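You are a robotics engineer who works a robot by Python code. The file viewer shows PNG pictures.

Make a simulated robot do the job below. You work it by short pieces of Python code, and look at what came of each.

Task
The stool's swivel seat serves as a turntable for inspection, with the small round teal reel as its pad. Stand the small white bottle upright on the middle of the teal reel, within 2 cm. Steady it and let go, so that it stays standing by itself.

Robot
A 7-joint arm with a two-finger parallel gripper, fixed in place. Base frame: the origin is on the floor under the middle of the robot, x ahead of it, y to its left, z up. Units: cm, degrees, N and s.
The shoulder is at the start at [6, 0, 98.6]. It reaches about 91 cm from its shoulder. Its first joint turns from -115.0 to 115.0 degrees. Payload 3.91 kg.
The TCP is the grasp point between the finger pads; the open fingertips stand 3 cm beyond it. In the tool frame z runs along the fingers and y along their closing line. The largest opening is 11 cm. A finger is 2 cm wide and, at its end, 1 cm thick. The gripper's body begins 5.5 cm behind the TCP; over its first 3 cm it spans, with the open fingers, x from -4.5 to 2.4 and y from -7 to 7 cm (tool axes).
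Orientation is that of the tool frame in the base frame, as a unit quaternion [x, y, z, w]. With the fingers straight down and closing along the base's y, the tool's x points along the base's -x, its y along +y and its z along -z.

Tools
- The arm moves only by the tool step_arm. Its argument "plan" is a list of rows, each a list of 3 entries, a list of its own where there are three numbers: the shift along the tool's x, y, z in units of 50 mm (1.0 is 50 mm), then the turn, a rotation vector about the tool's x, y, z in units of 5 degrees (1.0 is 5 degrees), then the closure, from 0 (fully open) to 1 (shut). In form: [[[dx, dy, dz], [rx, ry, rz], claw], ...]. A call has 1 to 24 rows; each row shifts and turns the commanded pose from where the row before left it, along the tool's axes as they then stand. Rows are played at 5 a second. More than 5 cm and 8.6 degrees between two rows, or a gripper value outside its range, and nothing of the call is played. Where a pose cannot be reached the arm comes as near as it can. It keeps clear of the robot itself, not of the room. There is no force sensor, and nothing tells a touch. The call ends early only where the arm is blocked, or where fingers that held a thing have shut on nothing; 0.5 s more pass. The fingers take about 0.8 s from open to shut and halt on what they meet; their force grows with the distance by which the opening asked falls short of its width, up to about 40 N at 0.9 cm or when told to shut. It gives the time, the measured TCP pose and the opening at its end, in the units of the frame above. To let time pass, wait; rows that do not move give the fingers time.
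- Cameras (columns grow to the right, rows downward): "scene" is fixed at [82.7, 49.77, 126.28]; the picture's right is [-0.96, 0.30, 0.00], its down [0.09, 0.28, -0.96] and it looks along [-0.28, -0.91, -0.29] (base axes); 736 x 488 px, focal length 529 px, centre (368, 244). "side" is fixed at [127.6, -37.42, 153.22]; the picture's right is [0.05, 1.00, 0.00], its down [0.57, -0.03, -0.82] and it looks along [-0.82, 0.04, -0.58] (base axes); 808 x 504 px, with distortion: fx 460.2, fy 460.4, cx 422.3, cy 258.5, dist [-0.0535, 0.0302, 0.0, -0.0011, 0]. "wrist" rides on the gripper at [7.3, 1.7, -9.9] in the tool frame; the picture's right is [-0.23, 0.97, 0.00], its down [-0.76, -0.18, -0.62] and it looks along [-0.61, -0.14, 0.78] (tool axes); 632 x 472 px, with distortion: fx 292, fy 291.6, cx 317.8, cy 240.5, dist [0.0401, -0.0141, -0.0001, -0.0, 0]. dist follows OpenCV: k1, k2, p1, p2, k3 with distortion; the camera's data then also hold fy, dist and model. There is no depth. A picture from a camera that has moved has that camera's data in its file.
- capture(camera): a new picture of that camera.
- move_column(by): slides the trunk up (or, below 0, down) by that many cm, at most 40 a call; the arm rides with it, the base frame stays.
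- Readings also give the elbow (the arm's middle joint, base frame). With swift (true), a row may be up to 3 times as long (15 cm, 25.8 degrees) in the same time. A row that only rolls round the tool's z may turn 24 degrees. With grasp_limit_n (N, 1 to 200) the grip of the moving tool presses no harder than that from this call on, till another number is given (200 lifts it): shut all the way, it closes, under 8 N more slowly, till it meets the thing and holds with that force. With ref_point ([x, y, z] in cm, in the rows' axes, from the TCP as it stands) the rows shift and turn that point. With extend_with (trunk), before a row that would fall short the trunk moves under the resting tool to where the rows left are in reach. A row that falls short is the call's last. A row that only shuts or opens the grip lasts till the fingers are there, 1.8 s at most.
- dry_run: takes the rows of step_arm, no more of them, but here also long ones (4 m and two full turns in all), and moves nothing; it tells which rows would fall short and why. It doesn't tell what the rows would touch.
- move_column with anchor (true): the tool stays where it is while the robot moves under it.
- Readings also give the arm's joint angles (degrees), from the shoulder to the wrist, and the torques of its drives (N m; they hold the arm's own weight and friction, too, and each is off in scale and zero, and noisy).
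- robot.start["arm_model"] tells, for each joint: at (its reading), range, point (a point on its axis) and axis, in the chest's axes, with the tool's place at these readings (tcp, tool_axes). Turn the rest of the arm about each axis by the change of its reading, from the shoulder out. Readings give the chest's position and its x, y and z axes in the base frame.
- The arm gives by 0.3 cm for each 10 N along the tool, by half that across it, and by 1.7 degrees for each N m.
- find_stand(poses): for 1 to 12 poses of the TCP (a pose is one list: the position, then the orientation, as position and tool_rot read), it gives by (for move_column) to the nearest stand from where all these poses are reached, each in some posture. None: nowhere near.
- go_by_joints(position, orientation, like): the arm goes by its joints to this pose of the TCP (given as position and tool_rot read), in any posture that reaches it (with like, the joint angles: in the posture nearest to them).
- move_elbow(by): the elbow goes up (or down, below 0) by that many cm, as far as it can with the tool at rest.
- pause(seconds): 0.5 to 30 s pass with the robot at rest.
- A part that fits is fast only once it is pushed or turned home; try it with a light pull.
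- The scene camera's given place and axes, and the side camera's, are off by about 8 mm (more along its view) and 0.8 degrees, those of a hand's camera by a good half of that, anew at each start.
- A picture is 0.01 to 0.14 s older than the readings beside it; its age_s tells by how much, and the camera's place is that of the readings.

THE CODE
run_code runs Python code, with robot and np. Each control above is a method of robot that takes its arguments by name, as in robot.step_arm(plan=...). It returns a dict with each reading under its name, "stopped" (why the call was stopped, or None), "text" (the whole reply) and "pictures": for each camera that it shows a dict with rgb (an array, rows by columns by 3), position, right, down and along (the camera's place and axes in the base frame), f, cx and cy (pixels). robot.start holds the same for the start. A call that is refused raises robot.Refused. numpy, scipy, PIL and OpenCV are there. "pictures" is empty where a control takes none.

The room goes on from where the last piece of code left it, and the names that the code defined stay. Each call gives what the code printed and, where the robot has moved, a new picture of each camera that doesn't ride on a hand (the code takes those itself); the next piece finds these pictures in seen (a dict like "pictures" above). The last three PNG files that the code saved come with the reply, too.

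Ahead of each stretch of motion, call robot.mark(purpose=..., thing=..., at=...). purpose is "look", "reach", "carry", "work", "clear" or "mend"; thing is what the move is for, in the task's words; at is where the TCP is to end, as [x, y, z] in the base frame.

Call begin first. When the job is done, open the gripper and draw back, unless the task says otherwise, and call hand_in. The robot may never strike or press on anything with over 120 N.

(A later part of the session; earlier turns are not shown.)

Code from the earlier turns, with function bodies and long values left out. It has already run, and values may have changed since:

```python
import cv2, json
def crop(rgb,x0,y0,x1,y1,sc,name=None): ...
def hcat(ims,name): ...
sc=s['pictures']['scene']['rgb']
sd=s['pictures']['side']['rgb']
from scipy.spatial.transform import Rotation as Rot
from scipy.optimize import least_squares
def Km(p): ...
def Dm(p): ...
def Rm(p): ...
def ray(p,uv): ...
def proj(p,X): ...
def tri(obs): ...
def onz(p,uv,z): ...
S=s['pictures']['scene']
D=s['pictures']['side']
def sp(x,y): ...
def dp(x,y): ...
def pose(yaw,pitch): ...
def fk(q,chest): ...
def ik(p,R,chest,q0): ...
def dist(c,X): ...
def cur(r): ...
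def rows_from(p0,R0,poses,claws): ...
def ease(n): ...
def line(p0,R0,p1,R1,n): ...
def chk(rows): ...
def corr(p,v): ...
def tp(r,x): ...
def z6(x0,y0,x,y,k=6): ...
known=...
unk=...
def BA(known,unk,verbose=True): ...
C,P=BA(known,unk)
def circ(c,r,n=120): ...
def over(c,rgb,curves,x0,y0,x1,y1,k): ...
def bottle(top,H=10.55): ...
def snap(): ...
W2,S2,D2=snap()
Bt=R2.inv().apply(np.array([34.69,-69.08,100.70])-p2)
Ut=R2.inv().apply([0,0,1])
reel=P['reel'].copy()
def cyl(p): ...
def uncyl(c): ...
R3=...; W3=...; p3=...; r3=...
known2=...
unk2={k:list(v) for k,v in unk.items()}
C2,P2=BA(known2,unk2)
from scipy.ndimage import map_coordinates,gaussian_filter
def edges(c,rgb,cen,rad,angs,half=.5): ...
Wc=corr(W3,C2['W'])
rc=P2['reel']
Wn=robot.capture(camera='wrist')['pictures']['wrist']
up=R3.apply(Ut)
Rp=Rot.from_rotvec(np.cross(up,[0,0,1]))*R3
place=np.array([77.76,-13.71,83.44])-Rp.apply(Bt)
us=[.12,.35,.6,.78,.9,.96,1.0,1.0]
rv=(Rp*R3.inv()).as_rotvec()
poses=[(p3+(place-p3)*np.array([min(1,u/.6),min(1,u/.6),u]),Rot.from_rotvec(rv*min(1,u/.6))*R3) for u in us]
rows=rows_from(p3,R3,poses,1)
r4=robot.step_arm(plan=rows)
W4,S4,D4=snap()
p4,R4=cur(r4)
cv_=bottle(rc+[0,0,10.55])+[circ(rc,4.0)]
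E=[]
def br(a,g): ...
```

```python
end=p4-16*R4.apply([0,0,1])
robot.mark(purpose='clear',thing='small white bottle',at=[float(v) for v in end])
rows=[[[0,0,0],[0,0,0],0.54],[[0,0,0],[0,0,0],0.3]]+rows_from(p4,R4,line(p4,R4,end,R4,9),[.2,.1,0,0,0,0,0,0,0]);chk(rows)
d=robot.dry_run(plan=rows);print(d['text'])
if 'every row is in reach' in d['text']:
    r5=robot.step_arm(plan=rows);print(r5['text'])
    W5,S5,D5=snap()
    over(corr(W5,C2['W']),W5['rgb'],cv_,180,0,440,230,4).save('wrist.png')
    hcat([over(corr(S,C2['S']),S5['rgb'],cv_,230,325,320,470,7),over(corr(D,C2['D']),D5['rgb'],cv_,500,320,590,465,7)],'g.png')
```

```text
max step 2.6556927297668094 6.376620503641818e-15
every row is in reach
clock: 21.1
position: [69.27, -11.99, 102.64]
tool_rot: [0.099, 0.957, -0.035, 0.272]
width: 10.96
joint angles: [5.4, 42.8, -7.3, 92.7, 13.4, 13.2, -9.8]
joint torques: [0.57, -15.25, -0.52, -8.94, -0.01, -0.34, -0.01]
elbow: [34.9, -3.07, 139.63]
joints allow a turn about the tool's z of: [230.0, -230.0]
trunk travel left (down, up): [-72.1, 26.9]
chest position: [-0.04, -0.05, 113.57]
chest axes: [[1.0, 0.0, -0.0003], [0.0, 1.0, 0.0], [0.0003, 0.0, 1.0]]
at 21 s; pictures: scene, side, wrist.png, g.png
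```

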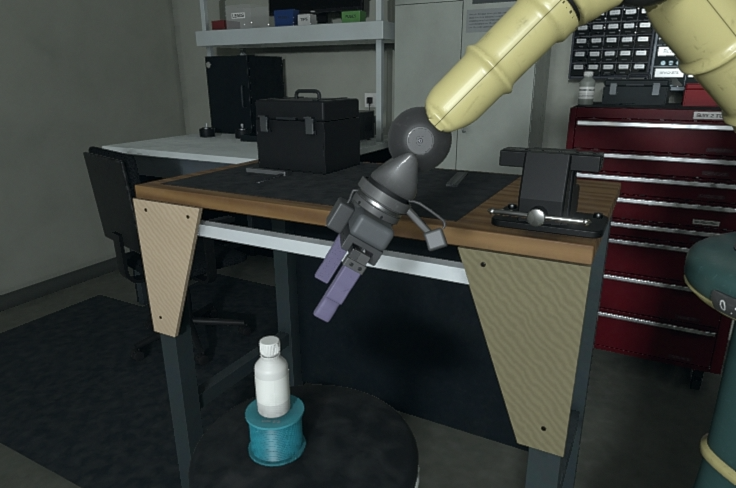

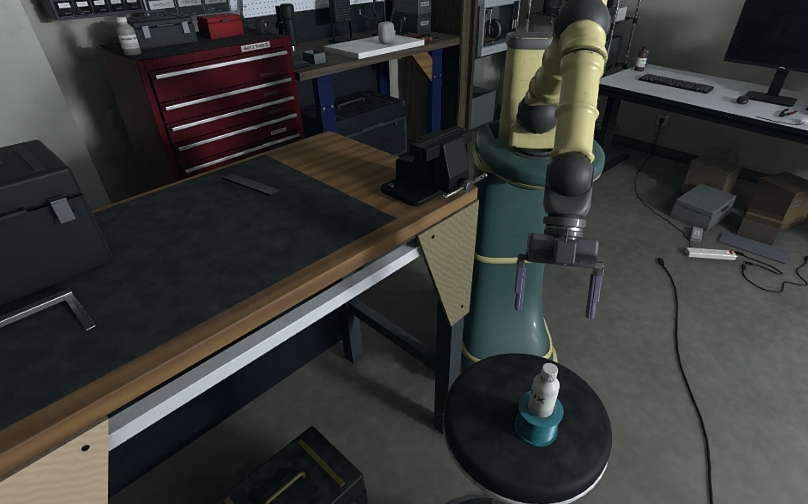

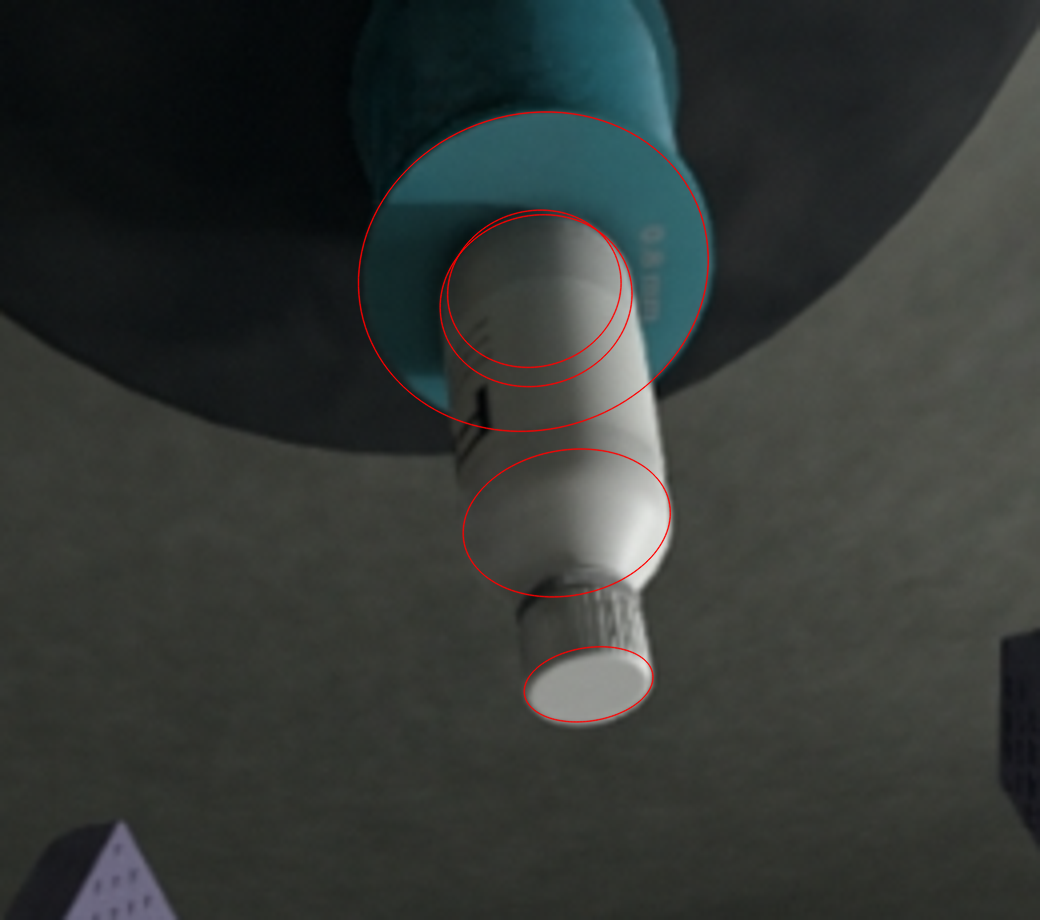

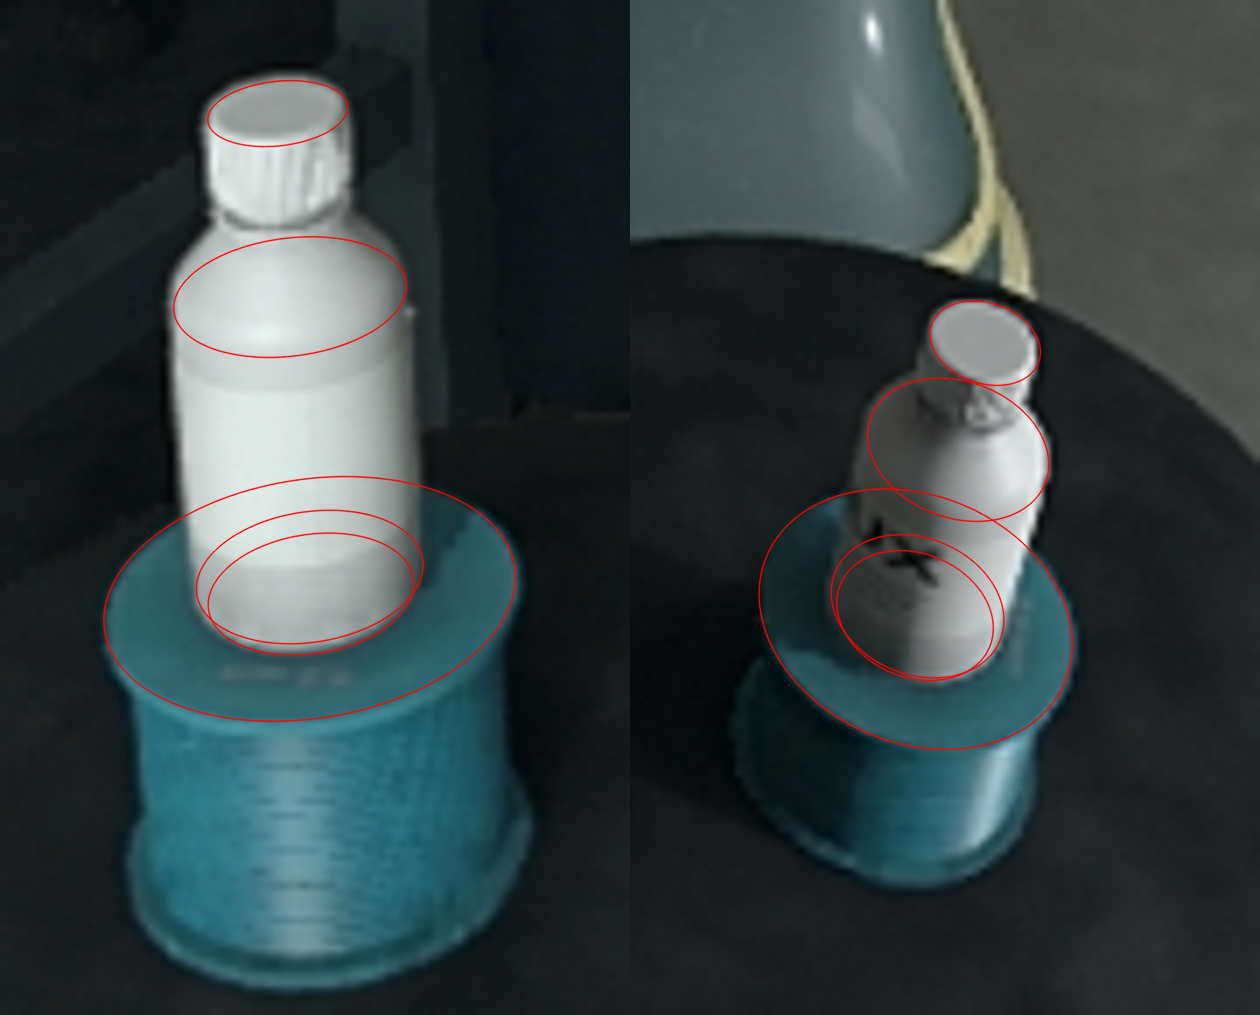

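Request:
hand_in()

```text
Handed in.
```

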